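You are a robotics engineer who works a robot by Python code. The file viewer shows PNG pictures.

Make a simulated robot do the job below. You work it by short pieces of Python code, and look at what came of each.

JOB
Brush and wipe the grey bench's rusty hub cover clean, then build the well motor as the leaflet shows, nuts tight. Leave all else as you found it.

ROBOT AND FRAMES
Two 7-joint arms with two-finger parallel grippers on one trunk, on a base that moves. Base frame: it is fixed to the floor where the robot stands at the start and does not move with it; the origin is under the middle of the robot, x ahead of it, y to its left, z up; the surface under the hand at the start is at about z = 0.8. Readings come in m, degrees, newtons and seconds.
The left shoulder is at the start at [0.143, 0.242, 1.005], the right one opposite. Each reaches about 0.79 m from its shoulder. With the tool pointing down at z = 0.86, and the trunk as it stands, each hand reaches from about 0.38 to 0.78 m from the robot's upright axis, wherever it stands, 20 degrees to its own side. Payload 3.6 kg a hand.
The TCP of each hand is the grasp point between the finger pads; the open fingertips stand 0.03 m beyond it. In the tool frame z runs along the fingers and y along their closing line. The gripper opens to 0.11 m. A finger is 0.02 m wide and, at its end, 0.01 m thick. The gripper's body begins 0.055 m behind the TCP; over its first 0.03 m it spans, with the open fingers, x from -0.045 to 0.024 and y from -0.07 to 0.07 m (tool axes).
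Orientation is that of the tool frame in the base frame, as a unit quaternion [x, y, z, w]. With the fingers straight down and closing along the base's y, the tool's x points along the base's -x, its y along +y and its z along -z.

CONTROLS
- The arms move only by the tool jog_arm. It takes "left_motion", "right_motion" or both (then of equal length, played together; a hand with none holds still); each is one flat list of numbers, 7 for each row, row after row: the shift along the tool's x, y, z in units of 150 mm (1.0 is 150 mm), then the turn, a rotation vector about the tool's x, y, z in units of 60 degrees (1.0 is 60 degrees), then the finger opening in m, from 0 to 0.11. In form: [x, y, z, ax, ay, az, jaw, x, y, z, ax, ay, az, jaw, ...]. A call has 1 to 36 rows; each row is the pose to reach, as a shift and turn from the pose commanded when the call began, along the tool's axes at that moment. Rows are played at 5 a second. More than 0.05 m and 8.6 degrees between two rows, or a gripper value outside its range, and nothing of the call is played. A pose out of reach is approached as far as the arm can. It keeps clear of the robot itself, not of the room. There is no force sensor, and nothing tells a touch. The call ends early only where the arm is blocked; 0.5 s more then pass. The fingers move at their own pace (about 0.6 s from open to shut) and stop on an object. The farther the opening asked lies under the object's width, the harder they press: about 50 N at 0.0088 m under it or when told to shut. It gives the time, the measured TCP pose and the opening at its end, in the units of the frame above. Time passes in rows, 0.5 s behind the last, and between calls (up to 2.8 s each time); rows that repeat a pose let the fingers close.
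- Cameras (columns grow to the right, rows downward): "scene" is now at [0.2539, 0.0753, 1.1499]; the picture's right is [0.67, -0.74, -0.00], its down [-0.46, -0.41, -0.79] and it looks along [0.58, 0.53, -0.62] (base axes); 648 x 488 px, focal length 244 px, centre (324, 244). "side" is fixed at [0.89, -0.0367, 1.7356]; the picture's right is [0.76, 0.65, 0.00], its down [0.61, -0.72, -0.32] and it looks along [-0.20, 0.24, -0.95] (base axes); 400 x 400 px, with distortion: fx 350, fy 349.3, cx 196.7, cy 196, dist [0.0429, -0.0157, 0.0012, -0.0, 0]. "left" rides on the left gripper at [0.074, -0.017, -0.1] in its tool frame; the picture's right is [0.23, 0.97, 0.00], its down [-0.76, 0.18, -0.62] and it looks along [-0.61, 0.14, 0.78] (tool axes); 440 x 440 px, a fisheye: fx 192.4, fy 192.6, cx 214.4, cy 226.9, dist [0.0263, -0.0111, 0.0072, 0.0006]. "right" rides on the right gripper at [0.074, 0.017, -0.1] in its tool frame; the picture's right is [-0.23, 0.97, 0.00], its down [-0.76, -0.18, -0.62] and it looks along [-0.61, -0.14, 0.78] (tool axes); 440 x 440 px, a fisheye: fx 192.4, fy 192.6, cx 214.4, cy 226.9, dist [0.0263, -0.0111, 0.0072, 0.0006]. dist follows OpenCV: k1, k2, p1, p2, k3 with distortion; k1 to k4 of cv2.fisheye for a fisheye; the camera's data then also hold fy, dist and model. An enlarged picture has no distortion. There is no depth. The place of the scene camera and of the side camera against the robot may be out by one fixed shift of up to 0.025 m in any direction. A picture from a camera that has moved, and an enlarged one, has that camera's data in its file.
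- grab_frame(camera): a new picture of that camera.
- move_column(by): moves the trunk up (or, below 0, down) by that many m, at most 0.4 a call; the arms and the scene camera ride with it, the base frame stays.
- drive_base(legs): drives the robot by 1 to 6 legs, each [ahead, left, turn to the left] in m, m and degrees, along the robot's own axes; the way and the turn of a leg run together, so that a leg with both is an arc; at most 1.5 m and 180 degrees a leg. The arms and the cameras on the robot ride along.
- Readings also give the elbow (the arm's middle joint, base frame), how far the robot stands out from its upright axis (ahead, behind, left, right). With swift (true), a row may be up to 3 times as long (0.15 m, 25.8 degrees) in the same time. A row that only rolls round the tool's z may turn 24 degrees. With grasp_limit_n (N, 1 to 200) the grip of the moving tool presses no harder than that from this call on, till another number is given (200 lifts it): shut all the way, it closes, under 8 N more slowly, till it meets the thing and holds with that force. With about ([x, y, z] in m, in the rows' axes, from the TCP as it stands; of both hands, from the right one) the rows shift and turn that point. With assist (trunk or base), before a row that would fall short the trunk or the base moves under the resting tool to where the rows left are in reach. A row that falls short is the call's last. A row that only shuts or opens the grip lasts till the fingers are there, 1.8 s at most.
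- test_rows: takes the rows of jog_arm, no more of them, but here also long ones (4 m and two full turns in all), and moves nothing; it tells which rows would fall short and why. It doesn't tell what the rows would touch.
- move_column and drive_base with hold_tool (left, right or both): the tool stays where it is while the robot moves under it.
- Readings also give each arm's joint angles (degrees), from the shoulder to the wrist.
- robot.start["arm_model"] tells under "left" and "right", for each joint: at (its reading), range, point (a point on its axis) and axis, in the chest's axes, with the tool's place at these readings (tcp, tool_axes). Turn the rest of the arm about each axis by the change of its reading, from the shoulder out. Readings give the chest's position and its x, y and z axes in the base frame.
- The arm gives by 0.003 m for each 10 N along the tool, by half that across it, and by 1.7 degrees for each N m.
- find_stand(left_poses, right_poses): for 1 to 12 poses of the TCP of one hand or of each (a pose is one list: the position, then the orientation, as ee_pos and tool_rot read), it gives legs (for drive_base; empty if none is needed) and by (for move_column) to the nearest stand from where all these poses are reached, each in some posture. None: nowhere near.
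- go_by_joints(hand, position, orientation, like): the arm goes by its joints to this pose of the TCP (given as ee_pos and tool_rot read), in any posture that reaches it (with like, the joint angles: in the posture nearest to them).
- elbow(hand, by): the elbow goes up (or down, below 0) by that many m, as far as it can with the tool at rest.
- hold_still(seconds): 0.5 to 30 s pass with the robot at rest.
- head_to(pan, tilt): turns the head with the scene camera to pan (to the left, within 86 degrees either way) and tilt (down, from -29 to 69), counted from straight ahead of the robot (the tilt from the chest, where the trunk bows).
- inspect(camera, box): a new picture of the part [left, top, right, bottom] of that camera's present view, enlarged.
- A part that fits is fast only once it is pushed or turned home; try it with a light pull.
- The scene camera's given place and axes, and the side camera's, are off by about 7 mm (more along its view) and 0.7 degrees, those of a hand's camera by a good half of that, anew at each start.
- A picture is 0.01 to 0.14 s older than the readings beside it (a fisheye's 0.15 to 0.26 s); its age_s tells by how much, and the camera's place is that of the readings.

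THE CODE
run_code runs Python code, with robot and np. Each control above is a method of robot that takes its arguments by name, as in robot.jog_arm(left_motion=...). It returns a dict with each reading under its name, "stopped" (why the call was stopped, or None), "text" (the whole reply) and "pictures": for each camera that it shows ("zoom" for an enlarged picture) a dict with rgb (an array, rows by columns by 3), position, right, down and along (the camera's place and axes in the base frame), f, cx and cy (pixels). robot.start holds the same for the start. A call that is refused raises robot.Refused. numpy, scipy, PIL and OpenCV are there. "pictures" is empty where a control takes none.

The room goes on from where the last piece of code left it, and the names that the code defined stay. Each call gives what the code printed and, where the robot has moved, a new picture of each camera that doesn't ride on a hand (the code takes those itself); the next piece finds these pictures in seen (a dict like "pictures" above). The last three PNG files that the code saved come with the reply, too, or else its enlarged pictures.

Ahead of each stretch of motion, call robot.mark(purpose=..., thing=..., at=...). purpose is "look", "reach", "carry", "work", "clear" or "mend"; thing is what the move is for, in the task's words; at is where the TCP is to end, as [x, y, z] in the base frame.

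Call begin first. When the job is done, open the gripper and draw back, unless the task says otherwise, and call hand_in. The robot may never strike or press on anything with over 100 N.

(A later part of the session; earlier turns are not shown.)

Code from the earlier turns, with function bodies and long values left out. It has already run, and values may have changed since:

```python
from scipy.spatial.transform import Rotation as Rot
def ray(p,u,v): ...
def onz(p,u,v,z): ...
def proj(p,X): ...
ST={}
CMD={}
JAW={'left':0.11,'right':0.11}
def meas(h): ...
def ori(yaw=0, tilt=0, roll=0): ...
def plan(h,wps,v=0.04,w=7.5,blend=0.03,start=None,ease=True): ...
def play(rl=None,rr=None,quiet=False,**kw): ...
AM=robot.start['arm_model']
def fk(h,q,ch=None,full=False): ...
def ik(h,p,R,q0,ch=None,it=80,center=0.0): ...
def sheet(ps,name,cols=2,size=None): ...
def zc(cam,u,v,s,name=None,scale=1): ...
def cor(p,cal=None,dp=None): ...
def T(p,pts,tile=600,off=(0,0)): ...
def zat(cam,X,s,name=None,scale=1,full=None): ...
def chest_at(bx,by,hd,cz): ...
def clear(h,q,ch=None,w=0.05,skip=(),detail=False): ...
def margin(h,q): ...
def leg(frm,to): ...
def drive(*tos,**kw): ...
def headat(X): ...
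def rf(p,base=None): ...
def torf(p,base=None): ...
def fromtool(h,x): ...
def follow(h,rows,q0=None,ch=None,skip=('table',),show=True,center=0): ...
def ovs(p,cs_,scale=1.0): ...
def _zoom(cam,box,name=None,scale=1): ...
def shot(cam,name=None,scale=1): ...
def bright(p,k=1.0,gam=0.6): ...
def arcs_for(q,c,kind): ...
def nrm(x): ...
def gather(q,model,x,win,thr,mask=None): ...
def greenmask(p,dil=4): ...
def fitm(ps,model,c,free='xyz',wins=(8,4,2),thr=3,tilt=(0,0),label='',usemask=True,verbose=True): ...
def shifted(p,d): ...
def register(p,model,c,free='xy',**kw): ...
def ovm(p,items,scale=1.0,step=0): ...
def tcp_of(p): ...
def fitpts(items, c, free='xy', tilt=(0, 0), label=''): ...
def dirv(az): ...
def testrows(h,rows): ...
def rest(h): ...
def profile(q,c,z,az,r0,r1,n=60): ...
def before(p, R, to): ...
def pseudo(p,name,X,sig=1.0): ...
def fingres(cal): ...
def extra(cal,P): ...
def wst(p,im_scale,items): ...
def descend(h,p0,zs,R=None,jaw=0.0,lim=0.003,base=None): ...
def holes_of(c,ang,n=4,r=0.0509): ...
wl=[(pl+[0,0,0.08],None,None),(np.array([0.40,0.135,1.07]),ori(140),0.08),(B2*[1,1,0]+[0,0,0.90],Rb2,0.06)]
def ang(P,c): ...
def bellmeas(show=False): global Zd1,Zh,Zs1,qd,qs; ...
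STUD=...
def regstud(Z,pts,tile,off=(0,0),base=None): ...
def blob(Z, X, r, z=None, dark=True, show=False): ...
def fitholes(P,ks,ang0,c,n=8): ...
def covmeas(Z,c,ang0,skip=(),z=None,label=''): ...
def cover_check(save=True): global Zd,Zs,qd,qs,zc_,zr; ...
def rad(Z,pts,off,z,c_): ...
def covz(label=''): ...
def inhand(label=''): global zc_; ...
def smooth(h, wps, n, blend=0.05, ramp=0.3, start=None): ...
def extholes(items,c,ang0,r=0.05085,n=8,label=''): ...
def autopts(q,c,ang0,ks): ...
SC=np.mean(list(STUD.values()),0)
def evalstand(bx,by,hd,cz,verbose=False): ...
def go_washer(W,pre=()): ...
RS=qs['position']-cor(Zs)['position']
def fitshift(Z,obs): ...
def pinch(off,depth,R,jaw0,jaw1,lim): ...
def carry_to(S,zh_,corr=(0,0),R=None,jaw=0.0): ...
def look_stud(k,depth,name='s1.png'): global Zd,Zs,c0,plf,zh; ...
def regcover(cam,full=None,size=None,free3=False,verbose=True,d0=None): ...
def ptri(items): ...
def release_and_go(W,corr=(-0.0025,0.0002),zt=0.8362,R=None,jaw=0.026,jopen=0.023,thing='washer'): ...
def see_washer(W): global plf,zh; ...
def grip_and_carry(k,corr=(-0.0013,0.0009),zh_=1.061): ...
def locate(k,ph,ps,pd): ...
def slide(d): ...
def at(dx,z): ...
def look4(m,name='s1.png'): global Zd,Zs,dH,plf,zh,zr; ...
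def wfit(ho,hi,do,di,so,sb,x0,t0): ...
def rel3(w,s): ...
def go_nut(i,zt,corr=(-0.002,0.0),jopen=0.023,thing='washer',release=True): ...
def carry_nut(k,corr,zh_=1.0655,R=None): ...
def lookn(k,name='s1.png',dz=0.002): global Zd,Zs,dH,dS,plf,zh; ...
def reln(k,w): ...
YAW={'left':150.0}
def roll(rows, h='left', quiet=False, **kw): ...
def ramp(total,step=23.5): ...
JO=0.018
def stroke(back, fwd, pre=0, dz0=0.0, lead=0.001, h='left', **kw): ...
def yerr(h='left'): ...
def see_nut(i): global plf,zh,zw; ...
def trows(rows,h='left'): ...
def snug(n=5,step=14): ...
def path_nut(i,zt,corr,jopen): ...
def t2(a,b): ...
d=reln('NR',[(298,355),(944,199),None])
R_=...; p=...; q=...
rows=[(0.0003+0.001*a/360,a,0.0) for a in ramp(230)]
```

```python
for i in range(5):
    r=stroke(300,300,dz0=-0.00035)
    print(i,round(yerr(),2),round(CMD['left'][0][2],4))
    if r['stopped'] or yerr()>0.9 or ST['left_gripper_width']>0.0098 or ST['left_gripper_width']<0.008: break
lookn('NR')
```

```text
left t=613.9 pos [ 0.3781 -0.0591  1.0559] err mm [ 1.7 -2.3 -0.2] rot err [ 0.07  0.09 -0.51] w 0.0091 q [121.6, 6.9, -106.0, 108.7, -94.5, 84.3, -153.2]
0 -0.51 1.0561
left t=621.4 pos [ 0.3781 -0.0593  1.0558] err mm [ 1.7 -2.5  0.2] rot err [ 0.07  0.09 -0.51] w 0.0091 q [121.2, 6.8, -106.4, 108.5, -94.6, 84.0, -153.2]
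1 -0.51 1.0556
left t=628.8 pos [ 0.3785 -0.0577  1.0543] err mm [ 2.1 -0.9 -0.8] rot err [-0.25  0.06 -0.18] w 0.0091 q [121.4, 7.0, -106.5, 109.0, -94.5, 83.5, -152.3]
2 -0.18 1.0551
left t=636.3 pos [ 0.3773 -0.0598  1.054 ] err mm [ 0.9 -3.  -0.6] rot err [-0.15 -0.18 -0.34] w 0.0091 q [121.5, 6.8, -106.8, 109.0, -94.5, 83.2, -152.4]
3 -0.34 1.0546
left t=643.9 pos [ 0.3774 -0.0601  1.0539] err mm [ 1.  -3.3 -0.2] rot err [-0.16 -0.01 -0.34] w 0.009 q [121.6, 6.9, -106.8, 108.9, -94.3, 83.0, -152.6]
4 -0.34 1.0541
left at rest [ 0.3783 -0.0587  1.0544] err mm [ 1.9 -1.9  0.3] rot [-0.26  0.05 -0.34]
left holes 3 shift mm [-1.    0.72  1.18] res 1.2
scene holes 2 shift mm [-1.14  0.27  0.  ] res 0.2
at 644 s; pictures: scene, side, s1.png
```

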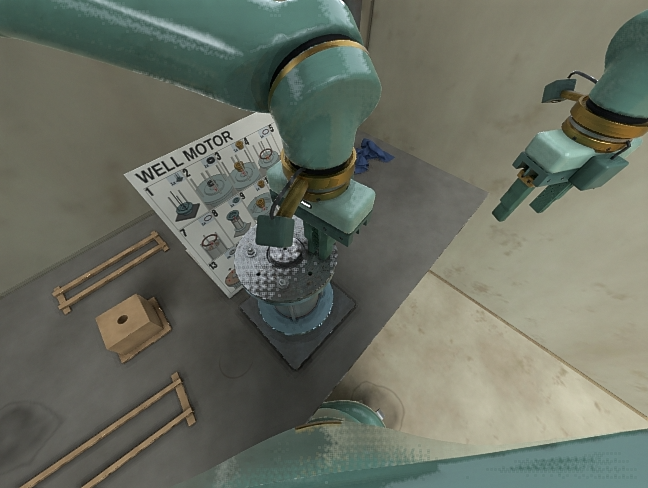

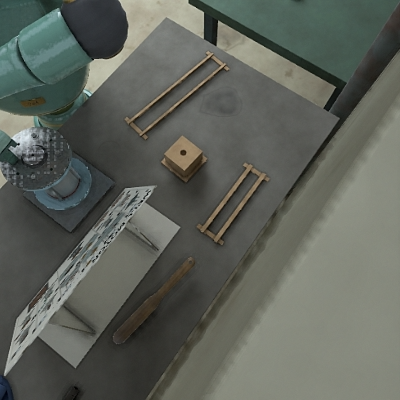

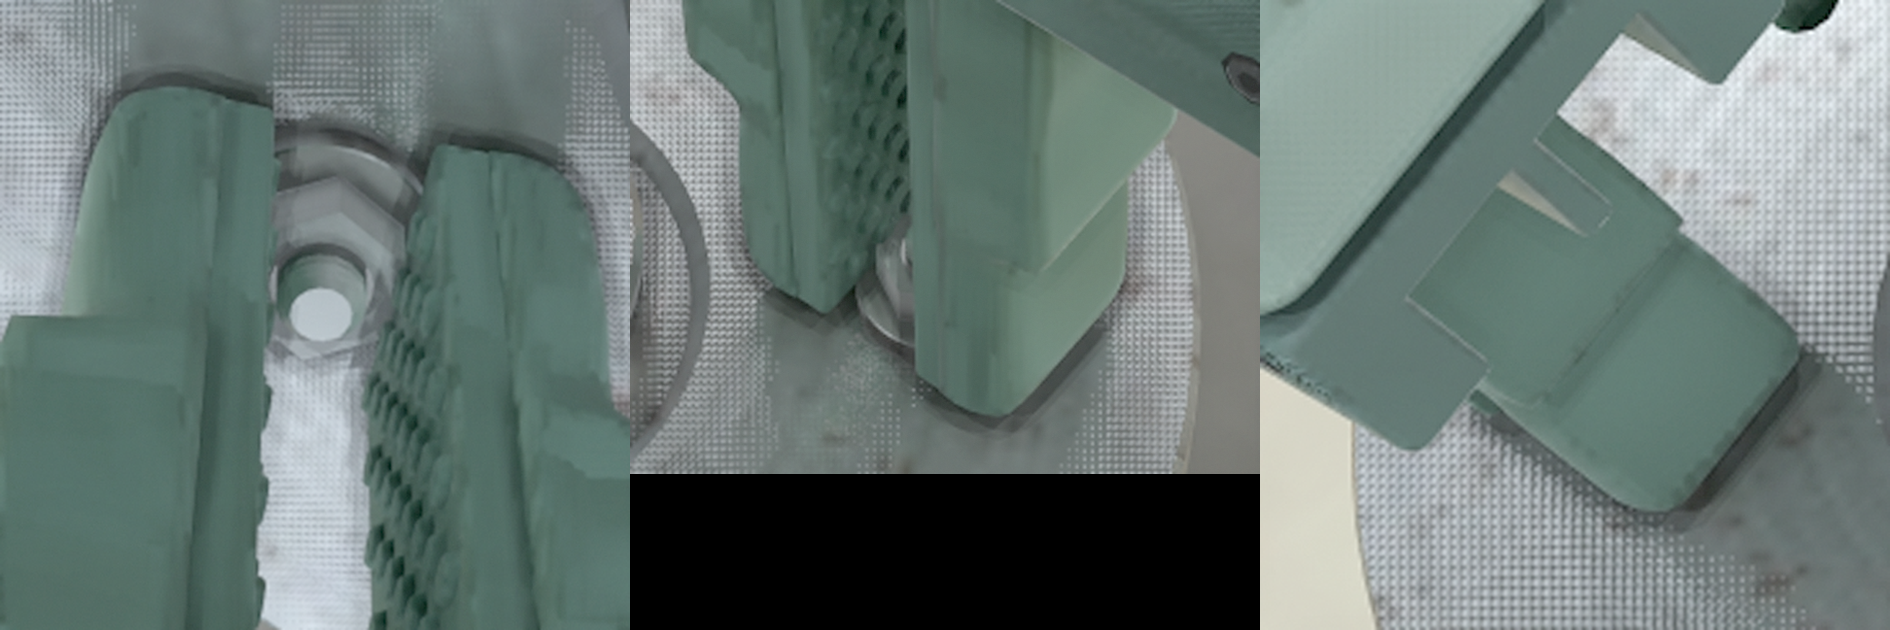

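```python
r=stroke(240,118,dz0=-0.0001,grasp_limit_n=200); print(round(yerr(),2),YAW)
for i in range(4):
    if ST['left_gripper_width']>=0.00905 or yerr()>0.6: break
    roll([(0,12,0.0)]); print(' step',i,round(yerr(),2))
lookn('NR')
```

```text
left t=649.2 pos [ 0.3786 -0.058   1.052 ] err mm [ 2.2 -1.2 -1.9] rot err [ 0.19 -0.17  0.2 ] w 0.009 q [118.7, 7.3, -104.3, 108.7, -98.3, 87.3, -30.4]
0.2 {'left': np.float64(42.0)}
left t=649.7 pos [ 0.3785 -0.0582  1.052 ] err mm [ 2.1 -1.4 -1.9] rot err [ 0.12 -0.44  0.38] w 0.0092 q [119.1, 7.2, -104.6, 108.8, -97.9, 86.6, -42.2]
 step 0 0.38
left at rest [ 0.3796 -0.0578  1.0537] err mm [ 3.2 -1.  -0.2] rot [ 0.   -0.27  0.25]
left holes 2 shift mm [-2.02 -0.34  0.26] res 2.9
scene holes 3 shift mm [-0.99  0.28  0.  ] res 0.5
at 650 s; pictures: scene, side, s1.png
```

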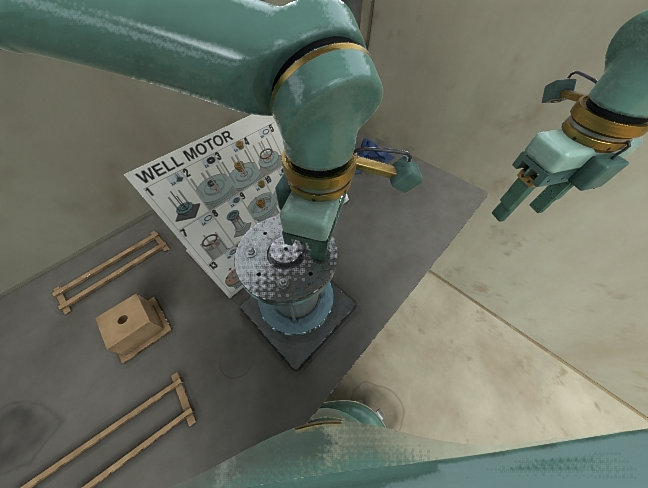

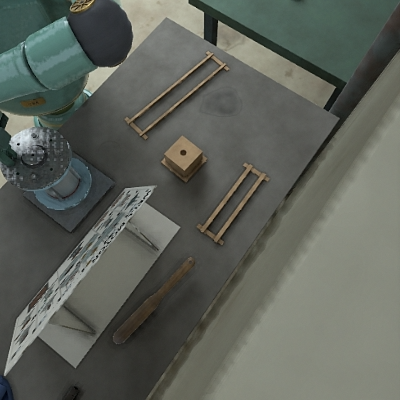

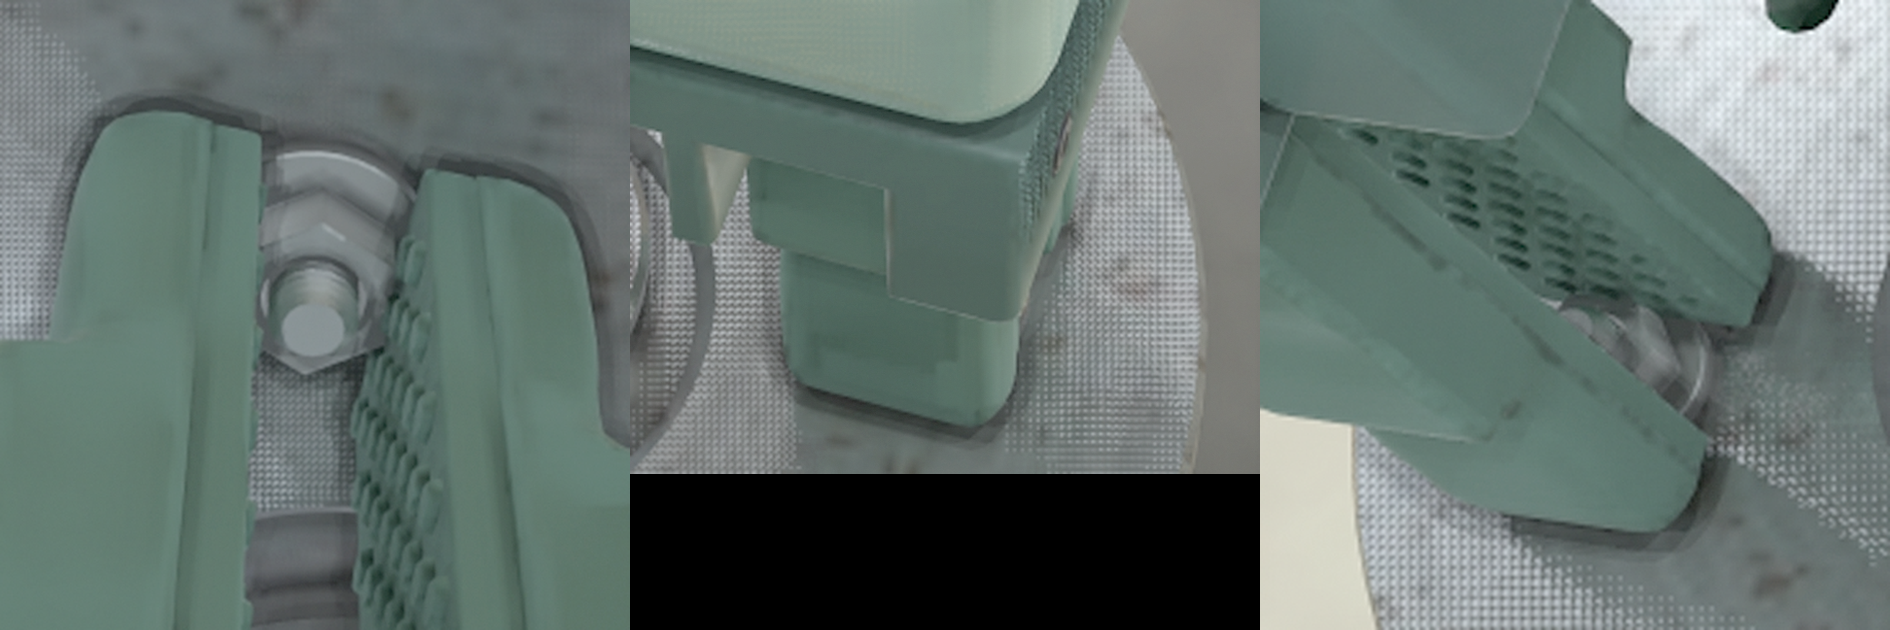

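```python
print(AM['left']['range'],AM['right']['range'])
qLn=np.array(ST['left_joint angles']); qRn=np.array(ST['right_joint angles'])
print(fk('left',qLn,None,True)[2].round(3))
for B in ((0.14,-0.245,38),(0.12,-0.2,30),(0.10,-0.2,20),(0.06,-0.2,20),(0.13,-0.25,25)):
  for cz in (1.21,1.32,1.42):
    ch=chest_at(*B,cz); out=[]
    for k in ('NL','FL','FR','NR'):
        q,e,m=ik('left',STUD[k]*[1,1,0]+[0,0,1.20],ori(B[2]+90),np.array([110,20,-95,115,-105,100,0.]),ch,center=0.03,it=120)
        out.append((round(margin('left',np.r_[q[:6],0])) if e<1e-3 else -1,round(q[3]),round(q[5])))
    q,e,m=ik('right',np.array([0.80,-0.44,0.832]),ori(99),np.array([88,45,-110,55,-95,72,0.]),ch,center=0.03,it=120)
    print(B,cz,out,'R',np.round(q),round(e,4))
```

```text
[[-66.0, 170.0], [-23.0, 147.0], [-147.0, 147.0], [2.0, 144.0], [-164.0, 164.0], [-164.0, 164.0], [-172.0, 172.0]] [[-66.0, 170.0], [-23.0, 147.0], [-147.0, 147.0], [2.0, 144.0], [-164.0, 164.0], [-164.0, 164.0], [-172.0, 172.0]]
[[ 0.261  0.276  1.212]
 [ 0.302  0.33   1.212]
 [ 0.378  0.288  1.247]
 [ 0.544  0.164  1.322]
 [ 0.503  0.079  1.303]
 [ 0.376 -0.059  1.245]
 [ 0.376 -0.059  1.19 ]]
(0.14, -0.245, 38) 1.21 [(31, 113, 111), (38, 96, 111), (29, 95, 109), (32, 112, 108)] R [  74.   78.  -97.   80. -109.   70.  102.] 0.0
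(0.14, -0.245, 38) 1.32 [(30, 114, 98), (37, 95, 99), (28, 95, 97), (30, 114, 96)] R [ 55.  55. -96.  44. -94.  59.  90.] 0.0
(0.14, -0.245, 38) 1.42 [(29, 115, 89), (37, 96, 90), (27, 96, 89), (29, 115, 87)] R [  44.   39. -100.   19.  -71.   51.   75.] 0.0383
(0.12, -0.2, 30) 1.21 [(28, 116, 111), (40, 100, 111), (30, 96, 109), (32, 112, 108)] R [  78.   65.  -99.   64. -106.   74.   89.] 0.0
(0.12, -0.2, 30) 1.32 [(27, 117, 97), (39, 99, 98), (29, 96, 97), (30, 114, 95)] R [  56.   31. -109.    2.  -71.   70.   58.] 0.0187
(0.12, -0.2, 30) 1.42 [(26, 118, 88), (38, 100, 89), (28, 97, 89), (29, 115, 87)] R [  47.   36. -102.   19.  -71.   52.   71.] 0.0788
(0.1, -0.2, 20) 1.21 [(24, 120, 113), (39, 105, 113), (39, 101, 110), (28, 116, 110)] R [  81.   40. -101.   38. -103.   79.   75.] 0.0
(0.1, -0.2, 20) 1.32 [(23, 121, 99), (40, 104, 99), (38, 101, 98), (26, 118, 97)] R [  61.   21. -113.    2.  -71.   70.   59.] 0.0694
(0.1, -0.2, 20) 1.42 [(22, 122, 90), (39, 105, 90), (37, 102, 89), (25, 119, 88)] R [  50.   20. -103.    2.  -71.   60.   60.] 0.1284
(0.06, -0.2, 20) 1.21 [(32, 112, 113), (41, 95, 113), (35, 91, 111), (36, 108, 110)] R [  80.   24. -120.    5.  -76.   83.   55.] 0.0235
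(0.06, -0.2, 20) 1.32 [(32, 112, 99), (43, 93, 100), (34, 90, 99), (35, 109, 97)] R [  67.   31. -116.   25.  -71.   59.   73.] 0.1061
(0.06, -0.2, 20) 1.42 [(31, 113, 90), (40, 94, 90), (33, 91, 90), (35, 109, 88)] R [  54.   30. -106.   23.  -72.   52.   73.] 0.1637
(0.13, -0.25, 25) 1.21 [(22, 122, 115), (37, 107, 114), (38, 106, 111), (23, 121, 111)] R [  82.   53. -101.   63. -109.   76.   95.] 0.0
(0.13, -0.25, 25) 1.32 [(21, 123, 101), (38, 106, 100), (39, 105, 98), (21, 123, 97)] R [  65.   32. -116.   27.  -78.   61.   80.] 0.0257
(0.13, -0.25, 25) 1.42 [(20, 124, 91), (37, 107, 90), (38, 106, 89), (20, 124, 89)] R [  49.   20. -103.    2.  -72.   59.   66.] 0.0868
at 650 s; pictures: none, as the robot has not moved
```

```python
B2=(0.135,-0.24,37.0); ch2=chest_at(*B2,1.214)
def hori(az,up=True):
    z=np.array([np.cos(np.radians(az)),np.sin(np.radians(az)),0]); x=np.array([0,0,1.0 if up else -1.0]); return Rot.from_matrix(np.c_[x,np.cross(z,x),z])
qp={}
for yw,s7 in ((99,100),(279,-80)):
    q,e,m=ik('right',np.array([0.80,-0.44,0.832]),ori(yw),np.array([74,70,-97,80,-109,70,s7]),ch2,center=0.03,it=120); qp[yw]=q
    print(yw,np.round(q),round(e,4),clear('right',q,ch2,0.04,('table',),True))
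for up in (True,False):
  for ah,lf in ((0.46,0.0),(0.52,0.0),(0.52,-0.06),(0.56,-0.03)):
    for az in (50,70,90):
        P=rf([ah,lf,1.17],B2); R_=hori(az+B2[2],up); best=None
        for sd in ([74,50,-97,100,-109,30,0],[74,50,-97,100,-20,-30,0],[74,50,-97,100,20,30,-90],[74,50,-97,100,-109,30,90],[74,50,-97,100,-109,30,-120]):
            q,e,m=ik('right',P,R_,np.array(sd,float),ch2,center=0.05,it=120)
            if e<1e-3 and (best is None or np.abs(q-qp[99 if up else 279]).sum()<np.abs(best-qp[99 if up else 279]).sum()): best=q
        if best is not None: print(up,ah,lf,az,np.round(best),'elbow',fk('right',best,ch2,True)[2][3].round(2),clear('right',best,ch2,0.02,('table',)))
```

```text
99 [  69.   75.  -91.   77. -110.   72.   99.] 0.0 {'leaf': (0.115, 0.097), 'strut': (0.16, 0.191), 'rotor': (0.616, 0.635), 'studs': (0.461, 0.336), 'flange': (0.44, 0.422), 'stator': (0.468, 0.364), 'wall': (0.086, 0.112), 'wrench': (0.011, 0.156), 'brush': (0.174, 0.235), 'bell': (0.448, 0.321), 'cover': (0.45, 0.317)}
279 [  69.   75.  -91.   77. -110.   72.  -81.] 0.0 {'leaf': (0.112, 0.097), 'strut': (0.127, 0.191), 'rotor': (0.558, 0.635), 'studs': (0.431, 0.336), 'flange': (0.418, 0.422), 'stator': (0.439, 0.364), 'wall': (0.086, 0.112), 'wrench': (0.011, 0.156), 'brush': (0.147, 0.235), 'bell': (0.414, 0.321), 'cover': (0.415, 0.317)}
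True 0.46 0.0 50 [ 94.  43. -96. 133.   0. -47. -71.] elbow [ 0.64 -0.4   1.2 ] (0.102, 0.096)
True 0.46 0.0 70 [  71.   44.  -67.  123. -122.   15.   10.] elbow [ 0.63 -0.42  1.11] (0.057, 0.106)
True 0.46 0.0 90 [ 113.   39. -118.  108. -128.  -38.   59.] elbow [ 0.64 -0.39  1.27] (0.078, 0.096)
True 0.52 0.0 50 [  46.   20.  -37.  120. -158.   50.   -0.] elbow [ 0.55 -0.35  0.99] (0.055, 0.102)
True 0.52 0.0 70 [  98.   42.  -99.  108. -113.  -10.   25.] elbow [ 0.65 -0.39  1.21] (0.085, 0.088)
True 0.52 0.0 90 [ 112.   33. -120.   91. -129.  -49.   70.] elbow [ 0.64 -0.35  1.27] (0.056, 0.068)
True 0.52 -0.06 50 [  47.   35.  -37.  123. -146.   40.    5.] elbow [ 0.58 -0.41  1.02] (0.048, 0.085)
True 0.52 -0.06 70 [ 107.   50. -111.  110. -122.  -21.   43.] elbow [ 0.64 -0.44  1.24] (0.066, 0.076)
True 0.52 -0.06 90 [ 113.   41. -121.   92. -133.  -55.   76.] elbow [ 0.64 -0.39  1.27] (0.052, 0.059)
True 0.56 -0.03 50 [  54.   30.  -43.  113. -146.   37.    5.] elbow [ 0.59 -0.37  1.04] (0.041, 0.079)
True 0.56 -0.03 70 [ 107.   40. -111.   99. -121.  -24.   46.] elbow [ 0.64 -0.39  1.25] (0.059, 0.067)
True 0.56 -0.03 90 [ 110.   31. -120.   80. -130.  -59.   80.] elbow [ 0.64 -0.34  1.26] (0.054, 0.056)
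False 0.46 0.0 50 [ 78.  42. -79. 133.  10. -46.  90.] elbow [ 0.64 -0.4   1.14] (0.071, 0.036)
False 0.46 0.0 70 [  80.   46.  -78.  123. -141.    9. -144.] elbow [ 0.64 -0.42  1.15] (0.068, 0.053)
False 0.46 0.0 90 [ 111.   40. -116.  108. -131.  -37. -119.] elbow [ 0.64 -0.39  1.26] (0.078, 0.077)
False 0.52 0.0 50 [ 111.   37. -114.  120.  142.   41.  -67.] elbow [ 0.64 -0.37  1.26] (0.124, 0.047)
False 0.52 0.0 70 [  93.   42.  -93.  109. -132.   -6. -139.] elbow [ 0.64 -0.39  1.19] (0.083, 0.073)
False 0.52 0.0 90 [ 111.   33. -119.   91. -130.  -48. -109.] elbow [ 0.64 -0.35  1.27] (0.056, 0.053)
False 0.52 -0.06 50 [  61.   45.  -55.  123. -158.   29. -147.] elbow [ 0.61 -0.44  1.08] (0.051, 0.08)
False 0.52 -0.06 70 [ 103.   50. -106.  110. -130.  -19. -132.] elbow [ 0.64 -0.44  1.23] (0.066, 0.06)
False 0.52 -0.06 90 [ 78.  43. -69.  92. -35.  52.  87.] elbow [ 0.64 -0.41  1.14] (0.037, 0.025)
False 0.56 -0.03 50 [  67.   38.  -60.  113. -157.   27. -147.] elbow [ 0.62 -0.39  1.09] (0.042, 0.079)
False 0.56 -0.03 70 [ 104.   41. -107.   99. -127.  -22. -130.] elbow [ 0.64 -0.39  1.23] (0.059, 0.044)
False 0.56 -0.03 90 [ 80.  34. -70.  80. -38.  56.  85.] elbow [ 0.63 -0.36  1.14] (0.034, 0.011)
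at 650 s; pictures: none, as the robot has not moved
```

```python
def hand_frames(A,E):
    a,e=np.radians(A),np.radians(E)
    zR=np.array([np.cos(a)*np.cos(e),np.sin(a)*np.cos(e),-np.sin(e)]); xR=np.array([np.cos(a)*np.sin(e),np.sin(a)*np.sin(e),np.cos(e)])
    RR=Rot.from_matrix(np.c_[xR,np.cross(zR,xR),zR])
    zL=-xR; xL=np.array([np.sin(a),-np.cos(a),0]); RL=Rot.from_matrix(np.c_[xL,np.cross(zL,xL),zL])
    return RR,RL
for A,E,ah,lf,z in ((75,35,0.47,-0.03,1.16),(70,30,0.48,-0.02,1.16),(75,40,0.48,-0.05,1.16),(80,35,0.50,-0.02,1.17)):
    RR,RL=hand_frames(A+B2[2],E); PR=rf([ah,lf,z],B2); PL=PR+RR.apply([0.085,0,0])
    qr,e1,_=ik('right',PR,RR,np.array([74,50,-90,100,-115,50,20.]),ch2,center=0.03,it=120)
    ql,e2,_=ik('left',PL,RL,np.array([110,30,-95,110,-105,80,50.]),ch2,center=0.03,it=120)
    qs,e3,_=ik('left',PL-RL.apply([0,0,0.09]),RL,ql,ch2,center=0.03,it=120)
    qb,e4,_=ik('right',PR-RR.apply([0,0,0.12]),RR,qr,ch2,center=0.03,it=120)
    print(A,E,PR.round(3),PL.round(3),'\n R',np.round(qr),np.round(qb),'\n L',np.round(ql),np.round(qs),np.round([e1,e2,e3,e4],4),clear('right',qr,ch2,0.03,('table',)),'socket',(PR-RR.apply([0.085,0,0])).round(3))
```

```text
75 35 [0.528 0.019 1.16 ] [0.51  0.064 1.23 ] 
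 R [ 97.  44. -78. 114. -95.  53. -20.] [101.  59. -70. 117. -81.  66. -35.] 
 L [114.  25. -84.  81. -80.  96.  16.] [123.  26. -85.  69. -80. 111.   3.] [0. 0. 0. 0.] (0.125, 0.116) socket [ 0.547 -0.026  1.09 ]
70 30 [0.53  0.033 1.16 ] [0.518 0.074 1.234] 
 R [  95.   44.  -79.  116. -102.   45.   -8.] [ 99.  61. -71. 122. -84.  55. -24.] 
 L [118.  20. -88.  73. -82. 104.   5.] [127.  18. -92.  58. -83. 121. -11.] [0. 0. 0. 0.] (0.118, 0.121) socket [ 0.543 -0.008  1.086]
75 40 [0.548 0.009 1.16 ] [0.528 0.06  1.225] 
 R [ 99.  44. -79. 111. -93.  60. -26.] [105.  57. -72. 112. -82.  75. -39.] 
 L [111.  23. -82.  78. -78.  93.  15.] [119.  25. -83.  67. -78. 108.   3.] [0. 0. 0. 0.] (0.134, 0.121) socket [ 0.569 -0.042  1.095]
80 35 [0.546 0.045 1.17 ] [0.524 0.088 1.24 ] 
 R [ 96.  39. -77. 103. -87.  58. -36.] [101.  52. -70. 104. -78.  72. -47.] 
 L [115.  24. -85.  76. -82.  97.  16.] [124.  25. -86.  64. -82. 113.   3.] [0. 0. 0. 0.] (0.12, 0.124) socket [0.568 0.001 1.1  ]
at 650 s; pictures: none, as the robot has not moved
```

```python
RRh,RLh=hand_frames(75+B2[2],35); PRh=rf([0.47,-0.03,1.16],B2); PLh=PRh+RRh.apply([0.085,0,0])
Bn=tuple(ST['robot x, y, heading']); dR=Rot.from_euler('z',Bn[2]-B2[2],degrees=True)
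def now(p,R): return rf(torf(p,B2),Bn),dR*R
PLs,RLs=now(PLh-RLh.apply([0,0,0.085]),RLh)
PRs,RRs=now(np.array([0.72,-0.47,0.99]),ori(99))
print(PLs,PRs,CMD['right'][0],np.round(CMD['right'][1].as_matrix(),2))
p,R0=CMD['left']
_j=JAW['left']; JAW['left']=JO
rl=plan('left',[(p+[0,0,0.04],None,JO),(PLs,RLs,0.04)],blend=0.03); JAW['left']=_j
rr=smooth('right',[(PRs,RRs,0.04)],len(rl))
print(len(rl),max(np.degrees((a[1].inv()*b[1]).magnitude()) for a,b in zip(rr,rr[1:])),max(np.linalg.norm(a[0]-b[0]) for a,b in zip(rr,rr[1:])))
ql=follow('left',rl[2:]); qr=follow('right',rr); testrows('left',rl); testrows('right',rr)
L=leg(Bn,B2); print(L)
for s in np.linspace(0,1,9):
    th=np.radians(L[2]*s); k=1 if abs(th)<1e-6 else np.sin(th/2)/(th/2)
    d=Rot.from_euler('z',np.radians(Bn[2])+th/2).apply([L[0]*s,L[1]*s,0])*k; b=(Bn[0]+d[0],Bn[1]+d[1],Bn[2]+np.degrees(th)); ch=chest_at(*b,1.214)
    print(np.round(b,3),'motor dist %.3f'%np.hypot(b[0]-0.412,b[1]+0.021),clear('left',ql,ch,0.04),clear('right',qr,ch,0.04),fk('right',qr,ch)[0].round(2))
```

```text
[ 0.5409 -0.0699  1.2993] [ 0.0482 -0.4505  0.99  ] [ 0.2131 -0.335   1.0616] [[ 0.88 -0.48  0.  ]
 [-0.48 -0.88 -0.  ]
 [ 0.   -0.   -1.  ]]
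16 11.09117285264262 0.018778435140726572
end q [128.  26. -95.  70. -71. 105.   2.] min margin 35 max err 0.0000 {'studs': (0.055, 0.226), 'bell': (0.073, 0.246), 'cover': (0.058, 0.229)}
end q [  79.  100.  -81.  109. -119.   97.   98.] min margin 22 max err 0.0000 {}
left every row is in reach
right every row is in reach
[0.030435712182408488, -0.445622742779148, 73.8]
[  0.106   0.175 -36.8  ] motor dist 0.364 (0.257, 0.236) (0.334, 0.441) [ 0.05 -0.45  0.99]
[  0.079   0.126 -27.575] motor dist 0.364 (0.259, 0.23) (0.332, 0.438) [ 0.12 -0.5   0.99]
[  0.061   0.074 -18.35 ] motor dist 0.363 (0.267, 0.227) (0.33, 0.422) [ 0.2  -0.54  0.99]
[ 0.052  0.019 -9.125] motor dist 0.362 (0.281, 0.227) (0.328, 0.369) [ 0.29 -0.56  0.99]
[ 0.051 -0.037  0.1  ] motor dist 0.361 (0.3, 0.229) (0.326, 0.317) [ 0.38 -0.57  0.99]
[ 0.06  -0.092  9.325] motor dist 0.360 (0.308, 0.233) (0.307, 0.261) [ 0.47 -0.57  0.99]
[ 0.077 -0.145 18.55 ] motor dist 0.358 (0.308, 0.239) (0.242, 0.201) [ 0.56 -0.55  0.99]
[ 0.102 -0.195 27.775] motor dist 0.356 (0.307, 0.245) (0.18, 0.143) [ 0.64 -0.52  0.99]
[ 0.135 -0.24  37.   ] motor dist 0.353 (0.307, 0.247) (0.132, 0.094) [ 0.72 -0.47  0.99]
at 650 s; pictures: scene, side
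```

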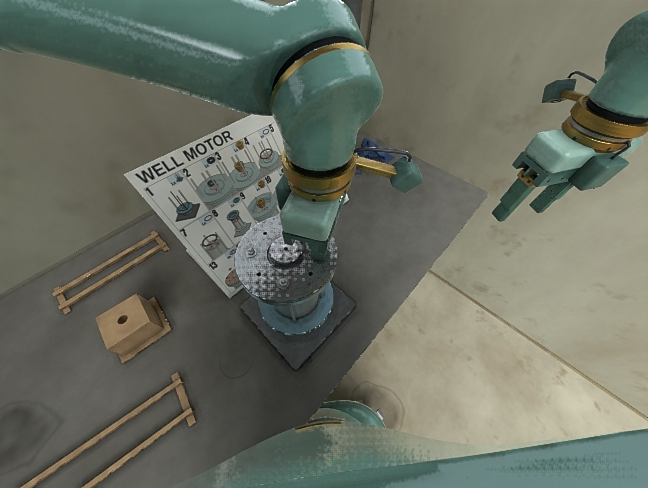

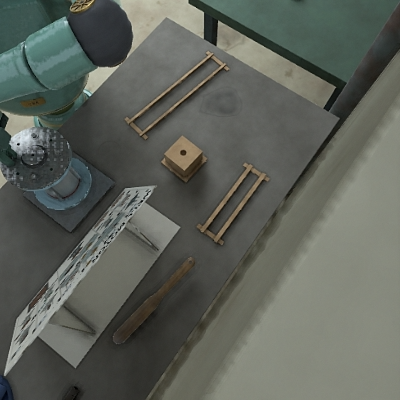

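```python
sc=cor(seen['scene']); wl=[onz(sc,u,v,0.0) for u,v in ((432,272),(540,345),(645,421))]; print(np.round(wl,2))
ymax=max(w[1] for w in wl)
if ymax<-0.85:
    robot.mark(purpose='clear',thing='nut',at=[float(v) for v in PLs])
    roll([(0,0,JO)],quiet=True)
    p,R0=CMD['left']
    rl=plan('left',[(p+[0,0,0.04],None,JO),(PLs,RLs,0.04)],blend=0.03)
    rr=plan('right',[(PRs,RRs,0.04)]); print(len(rl),len(rr))
    r=play(rl=rl,rr=rr)
    Z=zat('scene',SC*[1,1,0]+[0,0,1.025],120); sheet([bright(Z)],'s1.png',cols=1,size=1200)
```

```text
Traceback (most recent call last):
  File "code283", line 1, in <module>
    sc=cor(seen['scene']); wl=[onz(sc,u,v,0.0) for u,v in ((432,272),(540,345),(645,421))]; print(np.round(wl,2))
  File "code13", line 10, in cor
    cal=cal or CAL; c=cal[p['cam']]; A=axes(p); U,_,Vt=np.linalg.svd(A); A=U@Vt
                          ~^^^^^^^
KeyError: 'cam'
at 650 s; pictures: none, as the robot has not moved
```

```python
sc=cor(shot('scene')); wl=[onz(sc,u,v,0.0) for u,v in ((432,272),(540,345),(645,421))]; print(np.round(wl,2))
ymax=max(w[1] for w in wl)
if ymax<-0.85:
    robot.mark(purpose='clear',thing='nut',at=[float(v) for v in PLs])
    roll([(0,0,JO)],quiet=True)
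    p,R0=CMD['left']
    rl=plan('left',[(p+[0,0,0.04],None,JO),(PLs,RLs,0.04)],blend=0.03)
    rr=plan('right',[(PRs,RRs,0.04)]); print(len(rl),len(rr))
    r=play(rl=rl,rr=rr)
    Z=zat('scene',np.array([SC[0],SC[1],1.025]),120); sheet([bright(Z)],'s1.png',cols=1,size=1200)
```

```text
[[ 0.3  -0.9   0.  ]
 [-0.32 -0.94  0.  ]
 [-0.75 -0.95  0.  ]]
16 18
left t=654.7 pos [ 0.5417 -0.0721  1.2992] err mm [ 0.8 -2.2 -0.1] rot err [-0.07 -0.02 -0.02] w 0.0404 q [127.4, 25.2, -93.5, 69.8, -71.7, 106.2, 2.8]
right t=654.7 pos [ 0.048  -0.4491  0.9889] err mm [-0.2  1.4 -1.1] rot err [ 0.06  0.25 -0.02] w 0.0401 q [79.4, 100.3, -80.2, 109.5, -119.7, 98.2, 97.6]
at 655 s; pictures: scene, side, s1.png
```

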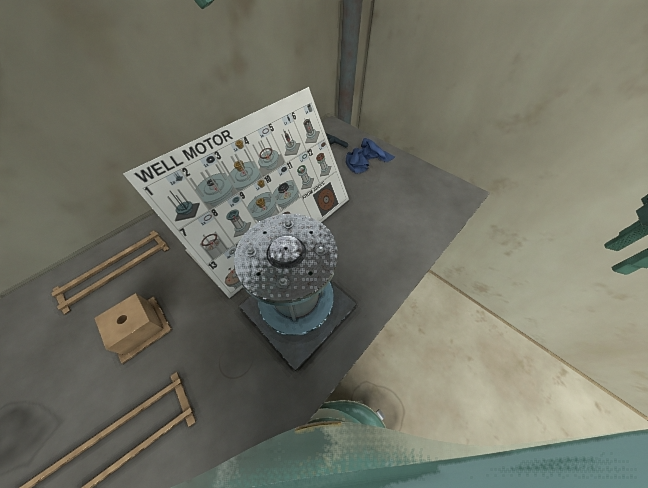

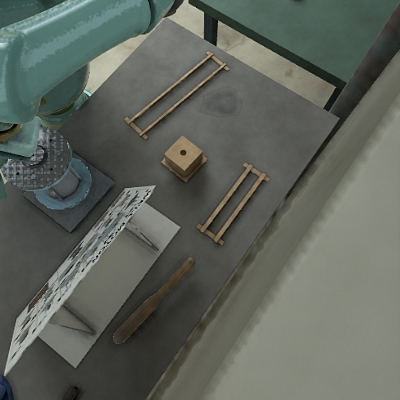

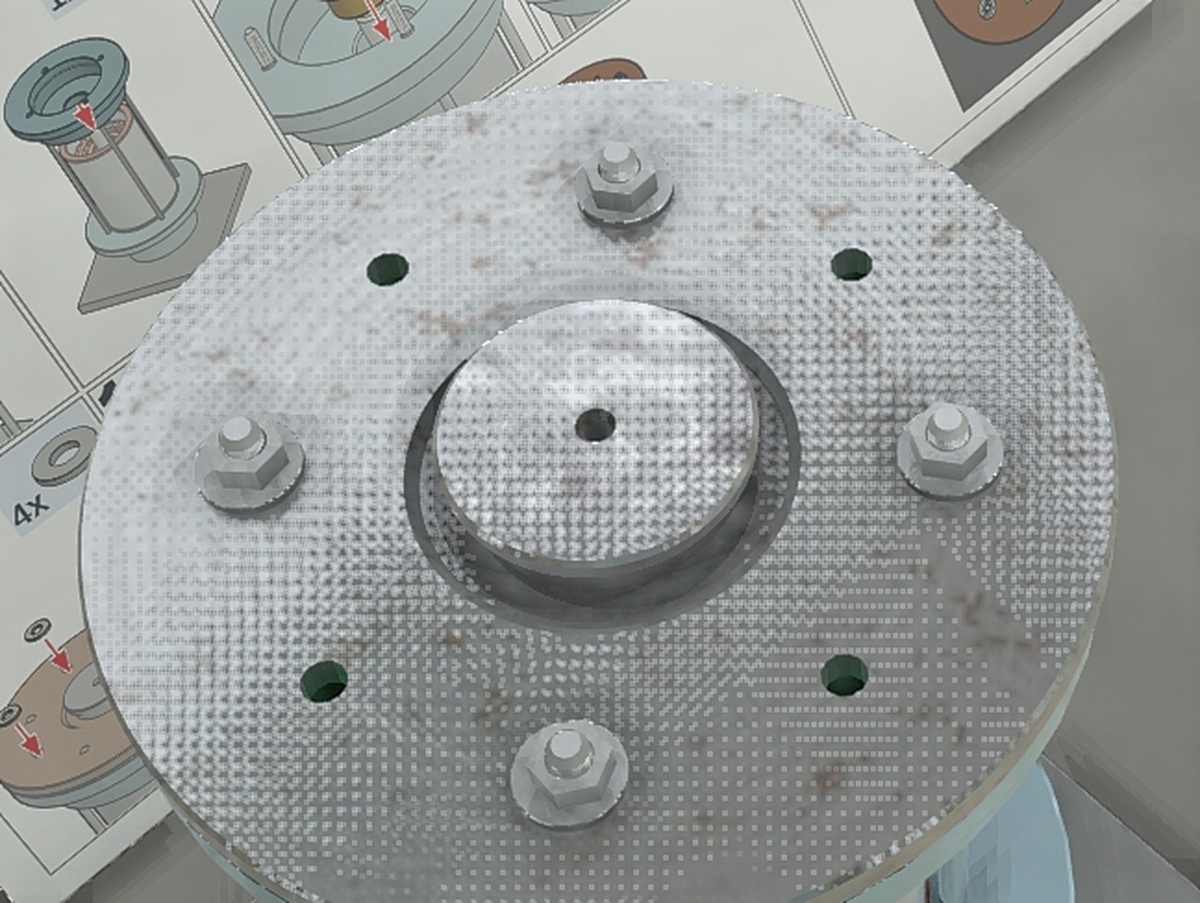

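```python
dS,_=regcover('scene',d0=RS)
def rect(Z,d,C,z,half=0.011,n=440):
    q=shifted(Z,d); g=np.linspace(half,-half,n); X,Y=np.meshgrid(g,g,indexing='ij')   # up = +x, left = +y
    P=np.c_[C[0]+X.ravel(),C[1]+Y.ravel(),np.full(X.size,z)]; uv=proj(q,P).astype(np.float32).reshape(n,n,2)
    import cv2
    return cv2.remap(Z['rgb'],uv[...,0],uv[...,1],cv2.INTER_CUBIC)
from PIL import Image, ImageDraw
def stretch(a):
    a=a.astype(float); lo,hi=np.percentile(a,(1,99.5)); return np.clip((a-lo)/(hi-lo)*255,0,255).astype(np.uint8)
ims=[]; NZ0={}
for k in ('FL','FR','NL','NR'):
    Z=zat('scene',STUD[k]+[0,0,-0.0036],20); NZ0[k]=(Z,dS); ims.append(stretch(rect(Z,dS,STUD[k],1.0267)))
Image.fromarray(np.hstack(ims)).save('s1.png')
```

```text
scene holes 3 shift mm [-0.98  0.17  0.  ] res 0.4
at 655 s; pictures: s1.png
```

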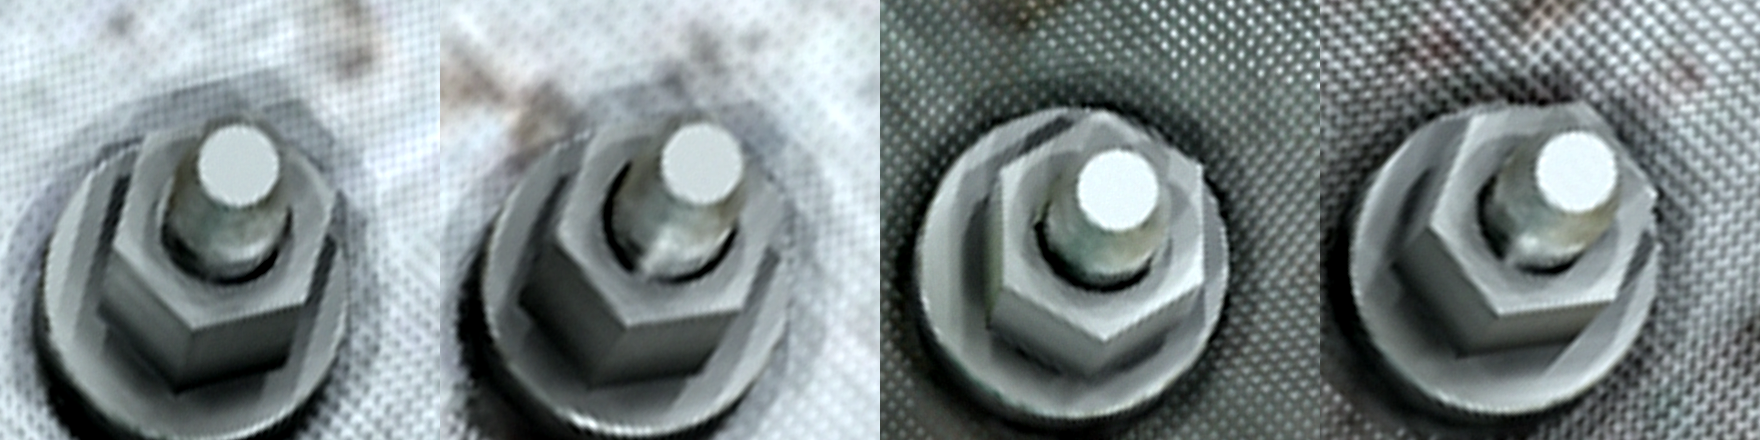

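```python
HEX0={'FL':43.8,'FR':39.0,'NL':0.5,'NR':36.7}
STUD['NR']=STUD['NR']+[0.0006,0,0]
robot.mark(purpose='reach',thing='socket wrench',at=[0.80,-0.44,0.835])
r=drive(B2)
r=headat([0.62,-0.25,0.85])
print(ST['head pan, tilt'],meas('right')[0],meas('left')[0])
```

```text
legs [[ 0.03  -0.446 73.8  ]] -> [0.1297, -0.2372, 35.8] stopped None t 658.3
[-45.5, 48.7] [ 0.7107 -0.4867  0.9895] [0.4975 0.0988 1.2997]
at 660 s; pictures: scene, side
```

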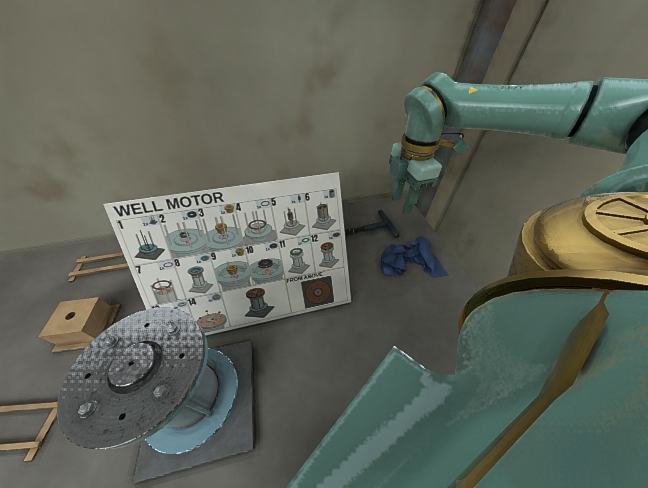

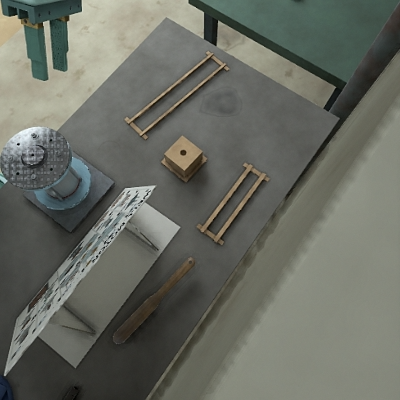

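```python
Za=zc('scene',235,305,130); Zw=zc('scene',370,226,80)
prt=rest('right'); Zr=zat('right',np.array([0.80,-0.44,0.808]),170,full=prt); Zd=zat('side',np.array([0.786,-0.345,0.808]),26)
sheet([bright(Za),bright(Zw),bright(Zr),bright(Zd)],'s1.png',cols=2,size=900)
```

```text
right at rest [ 0.7114 -0.4839  0.988 ] err mm [ 0.6  2.8 -1.7] rot [ 0.13  0.03 -0.19]
at 660 s; pictures: s1.png
```

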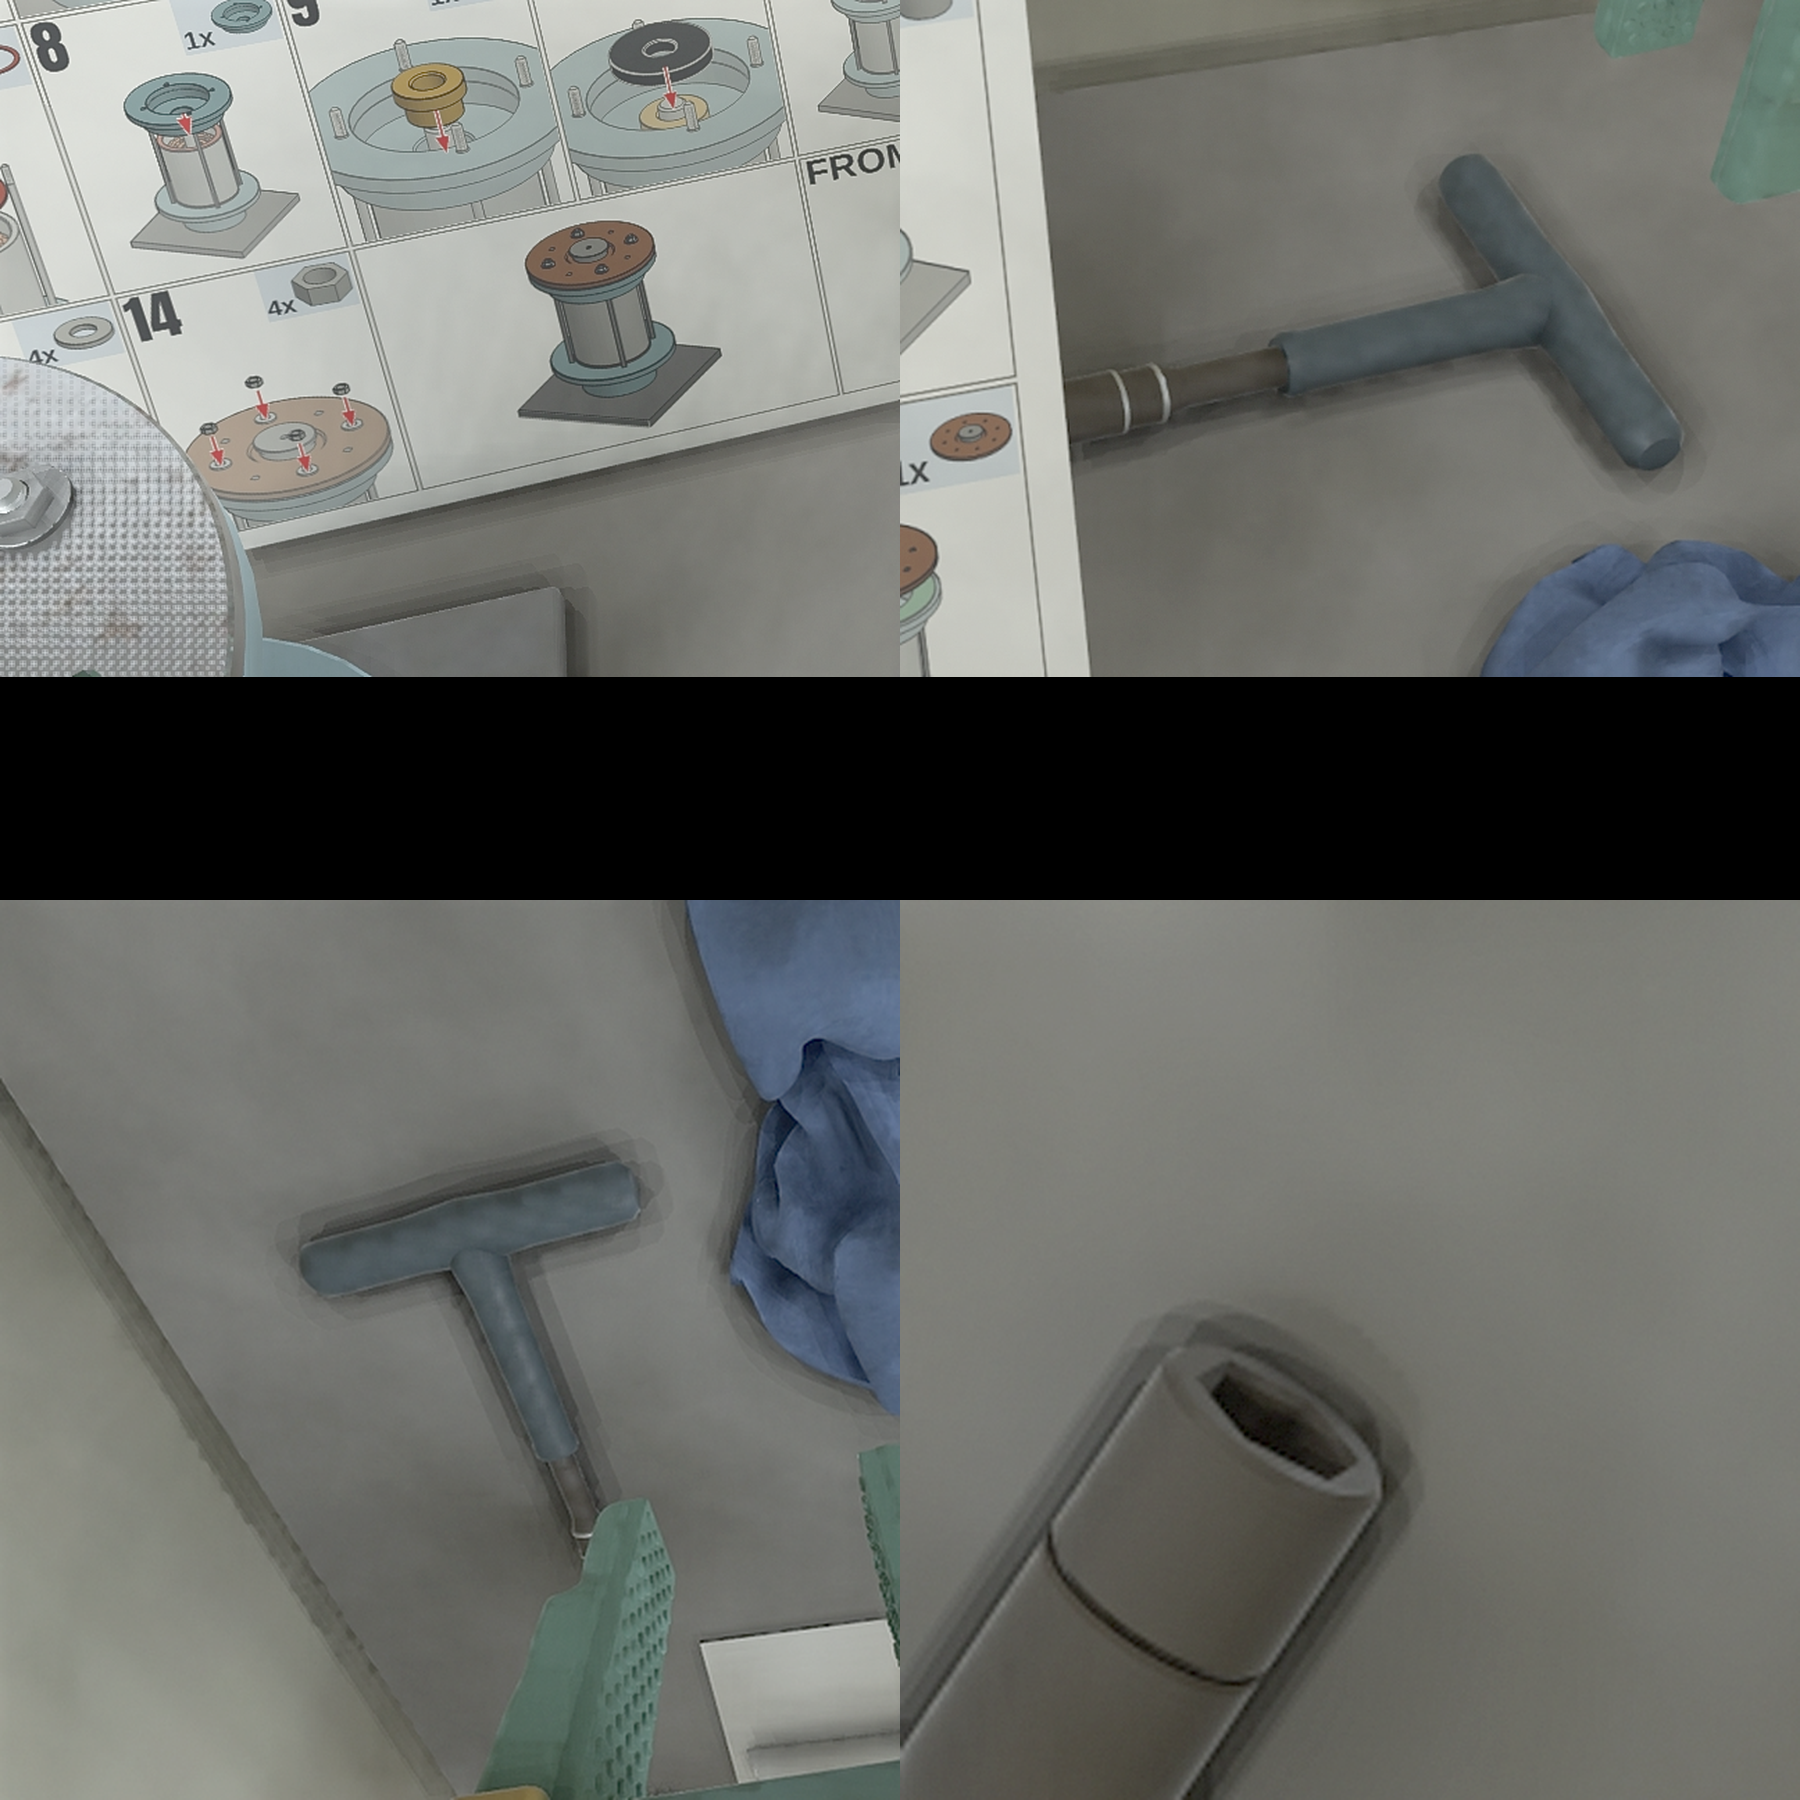

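```python
cw,cr,cd=cor(Zw),cor(Zr),cor(Zd)
def tw(a,b): return ptri([(cw,T(Zw,[a],900,(900,0))[0]),(cr,T(Zr,[b],900,(0,900))[0])])
Tj=tw((1548,300),(470,1225)); Te1=tw((1463,172),(303,1268)); Te2=tw((1657,450),(637,1187)); Sl=tw((1282,362),(558,1452))
for nm,uv in (('Tj',(470,1225)),('e1',(300,1268)),('e2',(640,1186)),('sleeve',(558,1452)),('ring',(584,1530))):
    print(nm,onz(cr,*T(Zr,[uv],900,(0,900))[0],0.812).round(4))
for nm,uv in (('Tj',(1548,300)),('sleeve',(1285,362)),('ring',(1160,392)),('ring2',(1120,400))):
    print(nm,onz(cw,*T(Zw,[uv],900,(900,0))[0],0.812).round(4))
def wid(c,Z,a,b,off,z=0.812): return np.linalg.norm(onz(c,*T(Z,[a],900,off)[0],z)-onz(c,*T(Z,[b],900,off)[0],z))
print('sleeve dia',wid(cr,Zr,(493,1365),(546,1350),(0,900)),'shaft',wid(cr,Zr,(555,1485),(587,1476),(0,900)),'bar',wid(cr,Zr,(395,1220),(402,1280),(0,900)))
Se=onz(cd,*T(Zd,[(1277,1420)],900,(900,900))[0],0.811); print('socket end',Se,'OD',wid(cd,Zd,(1170,1358),(1381,1493),(900,900)))
ax=Se-onz(cr,*T(Zr,[(470,1225)],900,(0,900))[0],0.811); print(np.linalg.norm(ax),np.degrees(np.arctan2(ax[1],ax[0])))
ax/=np.linalg.norm(ax); e1=np.cross(ax,[0,0,1.]); 
for uv in ((1229,1360),(1210,1392),(1250,1437),(1328,1478),(1358,1462),(1308,1398)):
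    o,d_=ray(cd,*T(Zd,[uv],900,(900,900))[0]); X=o+d_*((Se-o)@ax)/(d_@ax)-Se; print(np.round([X@e1*1000,X[2]*1000],2),round(np.hypot(X@e1,X[2])*1000,2),round(np.degrees(np.arctan2(X[2],X@e1))))
```

```text
tri [ 0.8072 -0.5193  0.8093] [1.94 1.94]
tri [ 0.8685 -0.5133  0.8077] [0.9 0.9]
tri [ 0.7471 -0.5262  0.8111] [0.36 0.36]
tri [ 0.7965 -0.4377  0.8109] [0.25 0.25]
Tj [ 0.8047 -0.5209  0.812 ]
e1 [ 0.8679 -0.5136  0.812 ]
e2 [ 0.7457 -0.5267  0.812 ]
sleeve [ 0.7963 -0.438   0.812 ]
ring [ 0.7945 -0.4011  0.812 ]
Tj [ 0.8065 -0.5169  0.812 ]
sleeve [ 0.795  -0.4382  0.812 ]
ring [ 0.7895 -0.4019  0.812 ]
ring2 [ 0.7883 -0.3906  0.812 ]
sleeve dia 0.021632277535353295 shaft 0.014596451360544925 bar 0.018856293708458895
socket end [ 0.7867 -0.3504  0.811 ] OD 0.017080556030423834
0.17142857974687692 96.13393479637702
[-5.53 -3.09] 6.33 -151
[-4.2   3.77] 5.65 138
[0.05 5.58] 5.58 89
[5.47 2.43] 5.98 24
[ 5.62 -3.4 ] 6.57 -31
[-0.22 -6.87] 6.87 -92
at 660 s; pictures: none, as the robot has not moved
```

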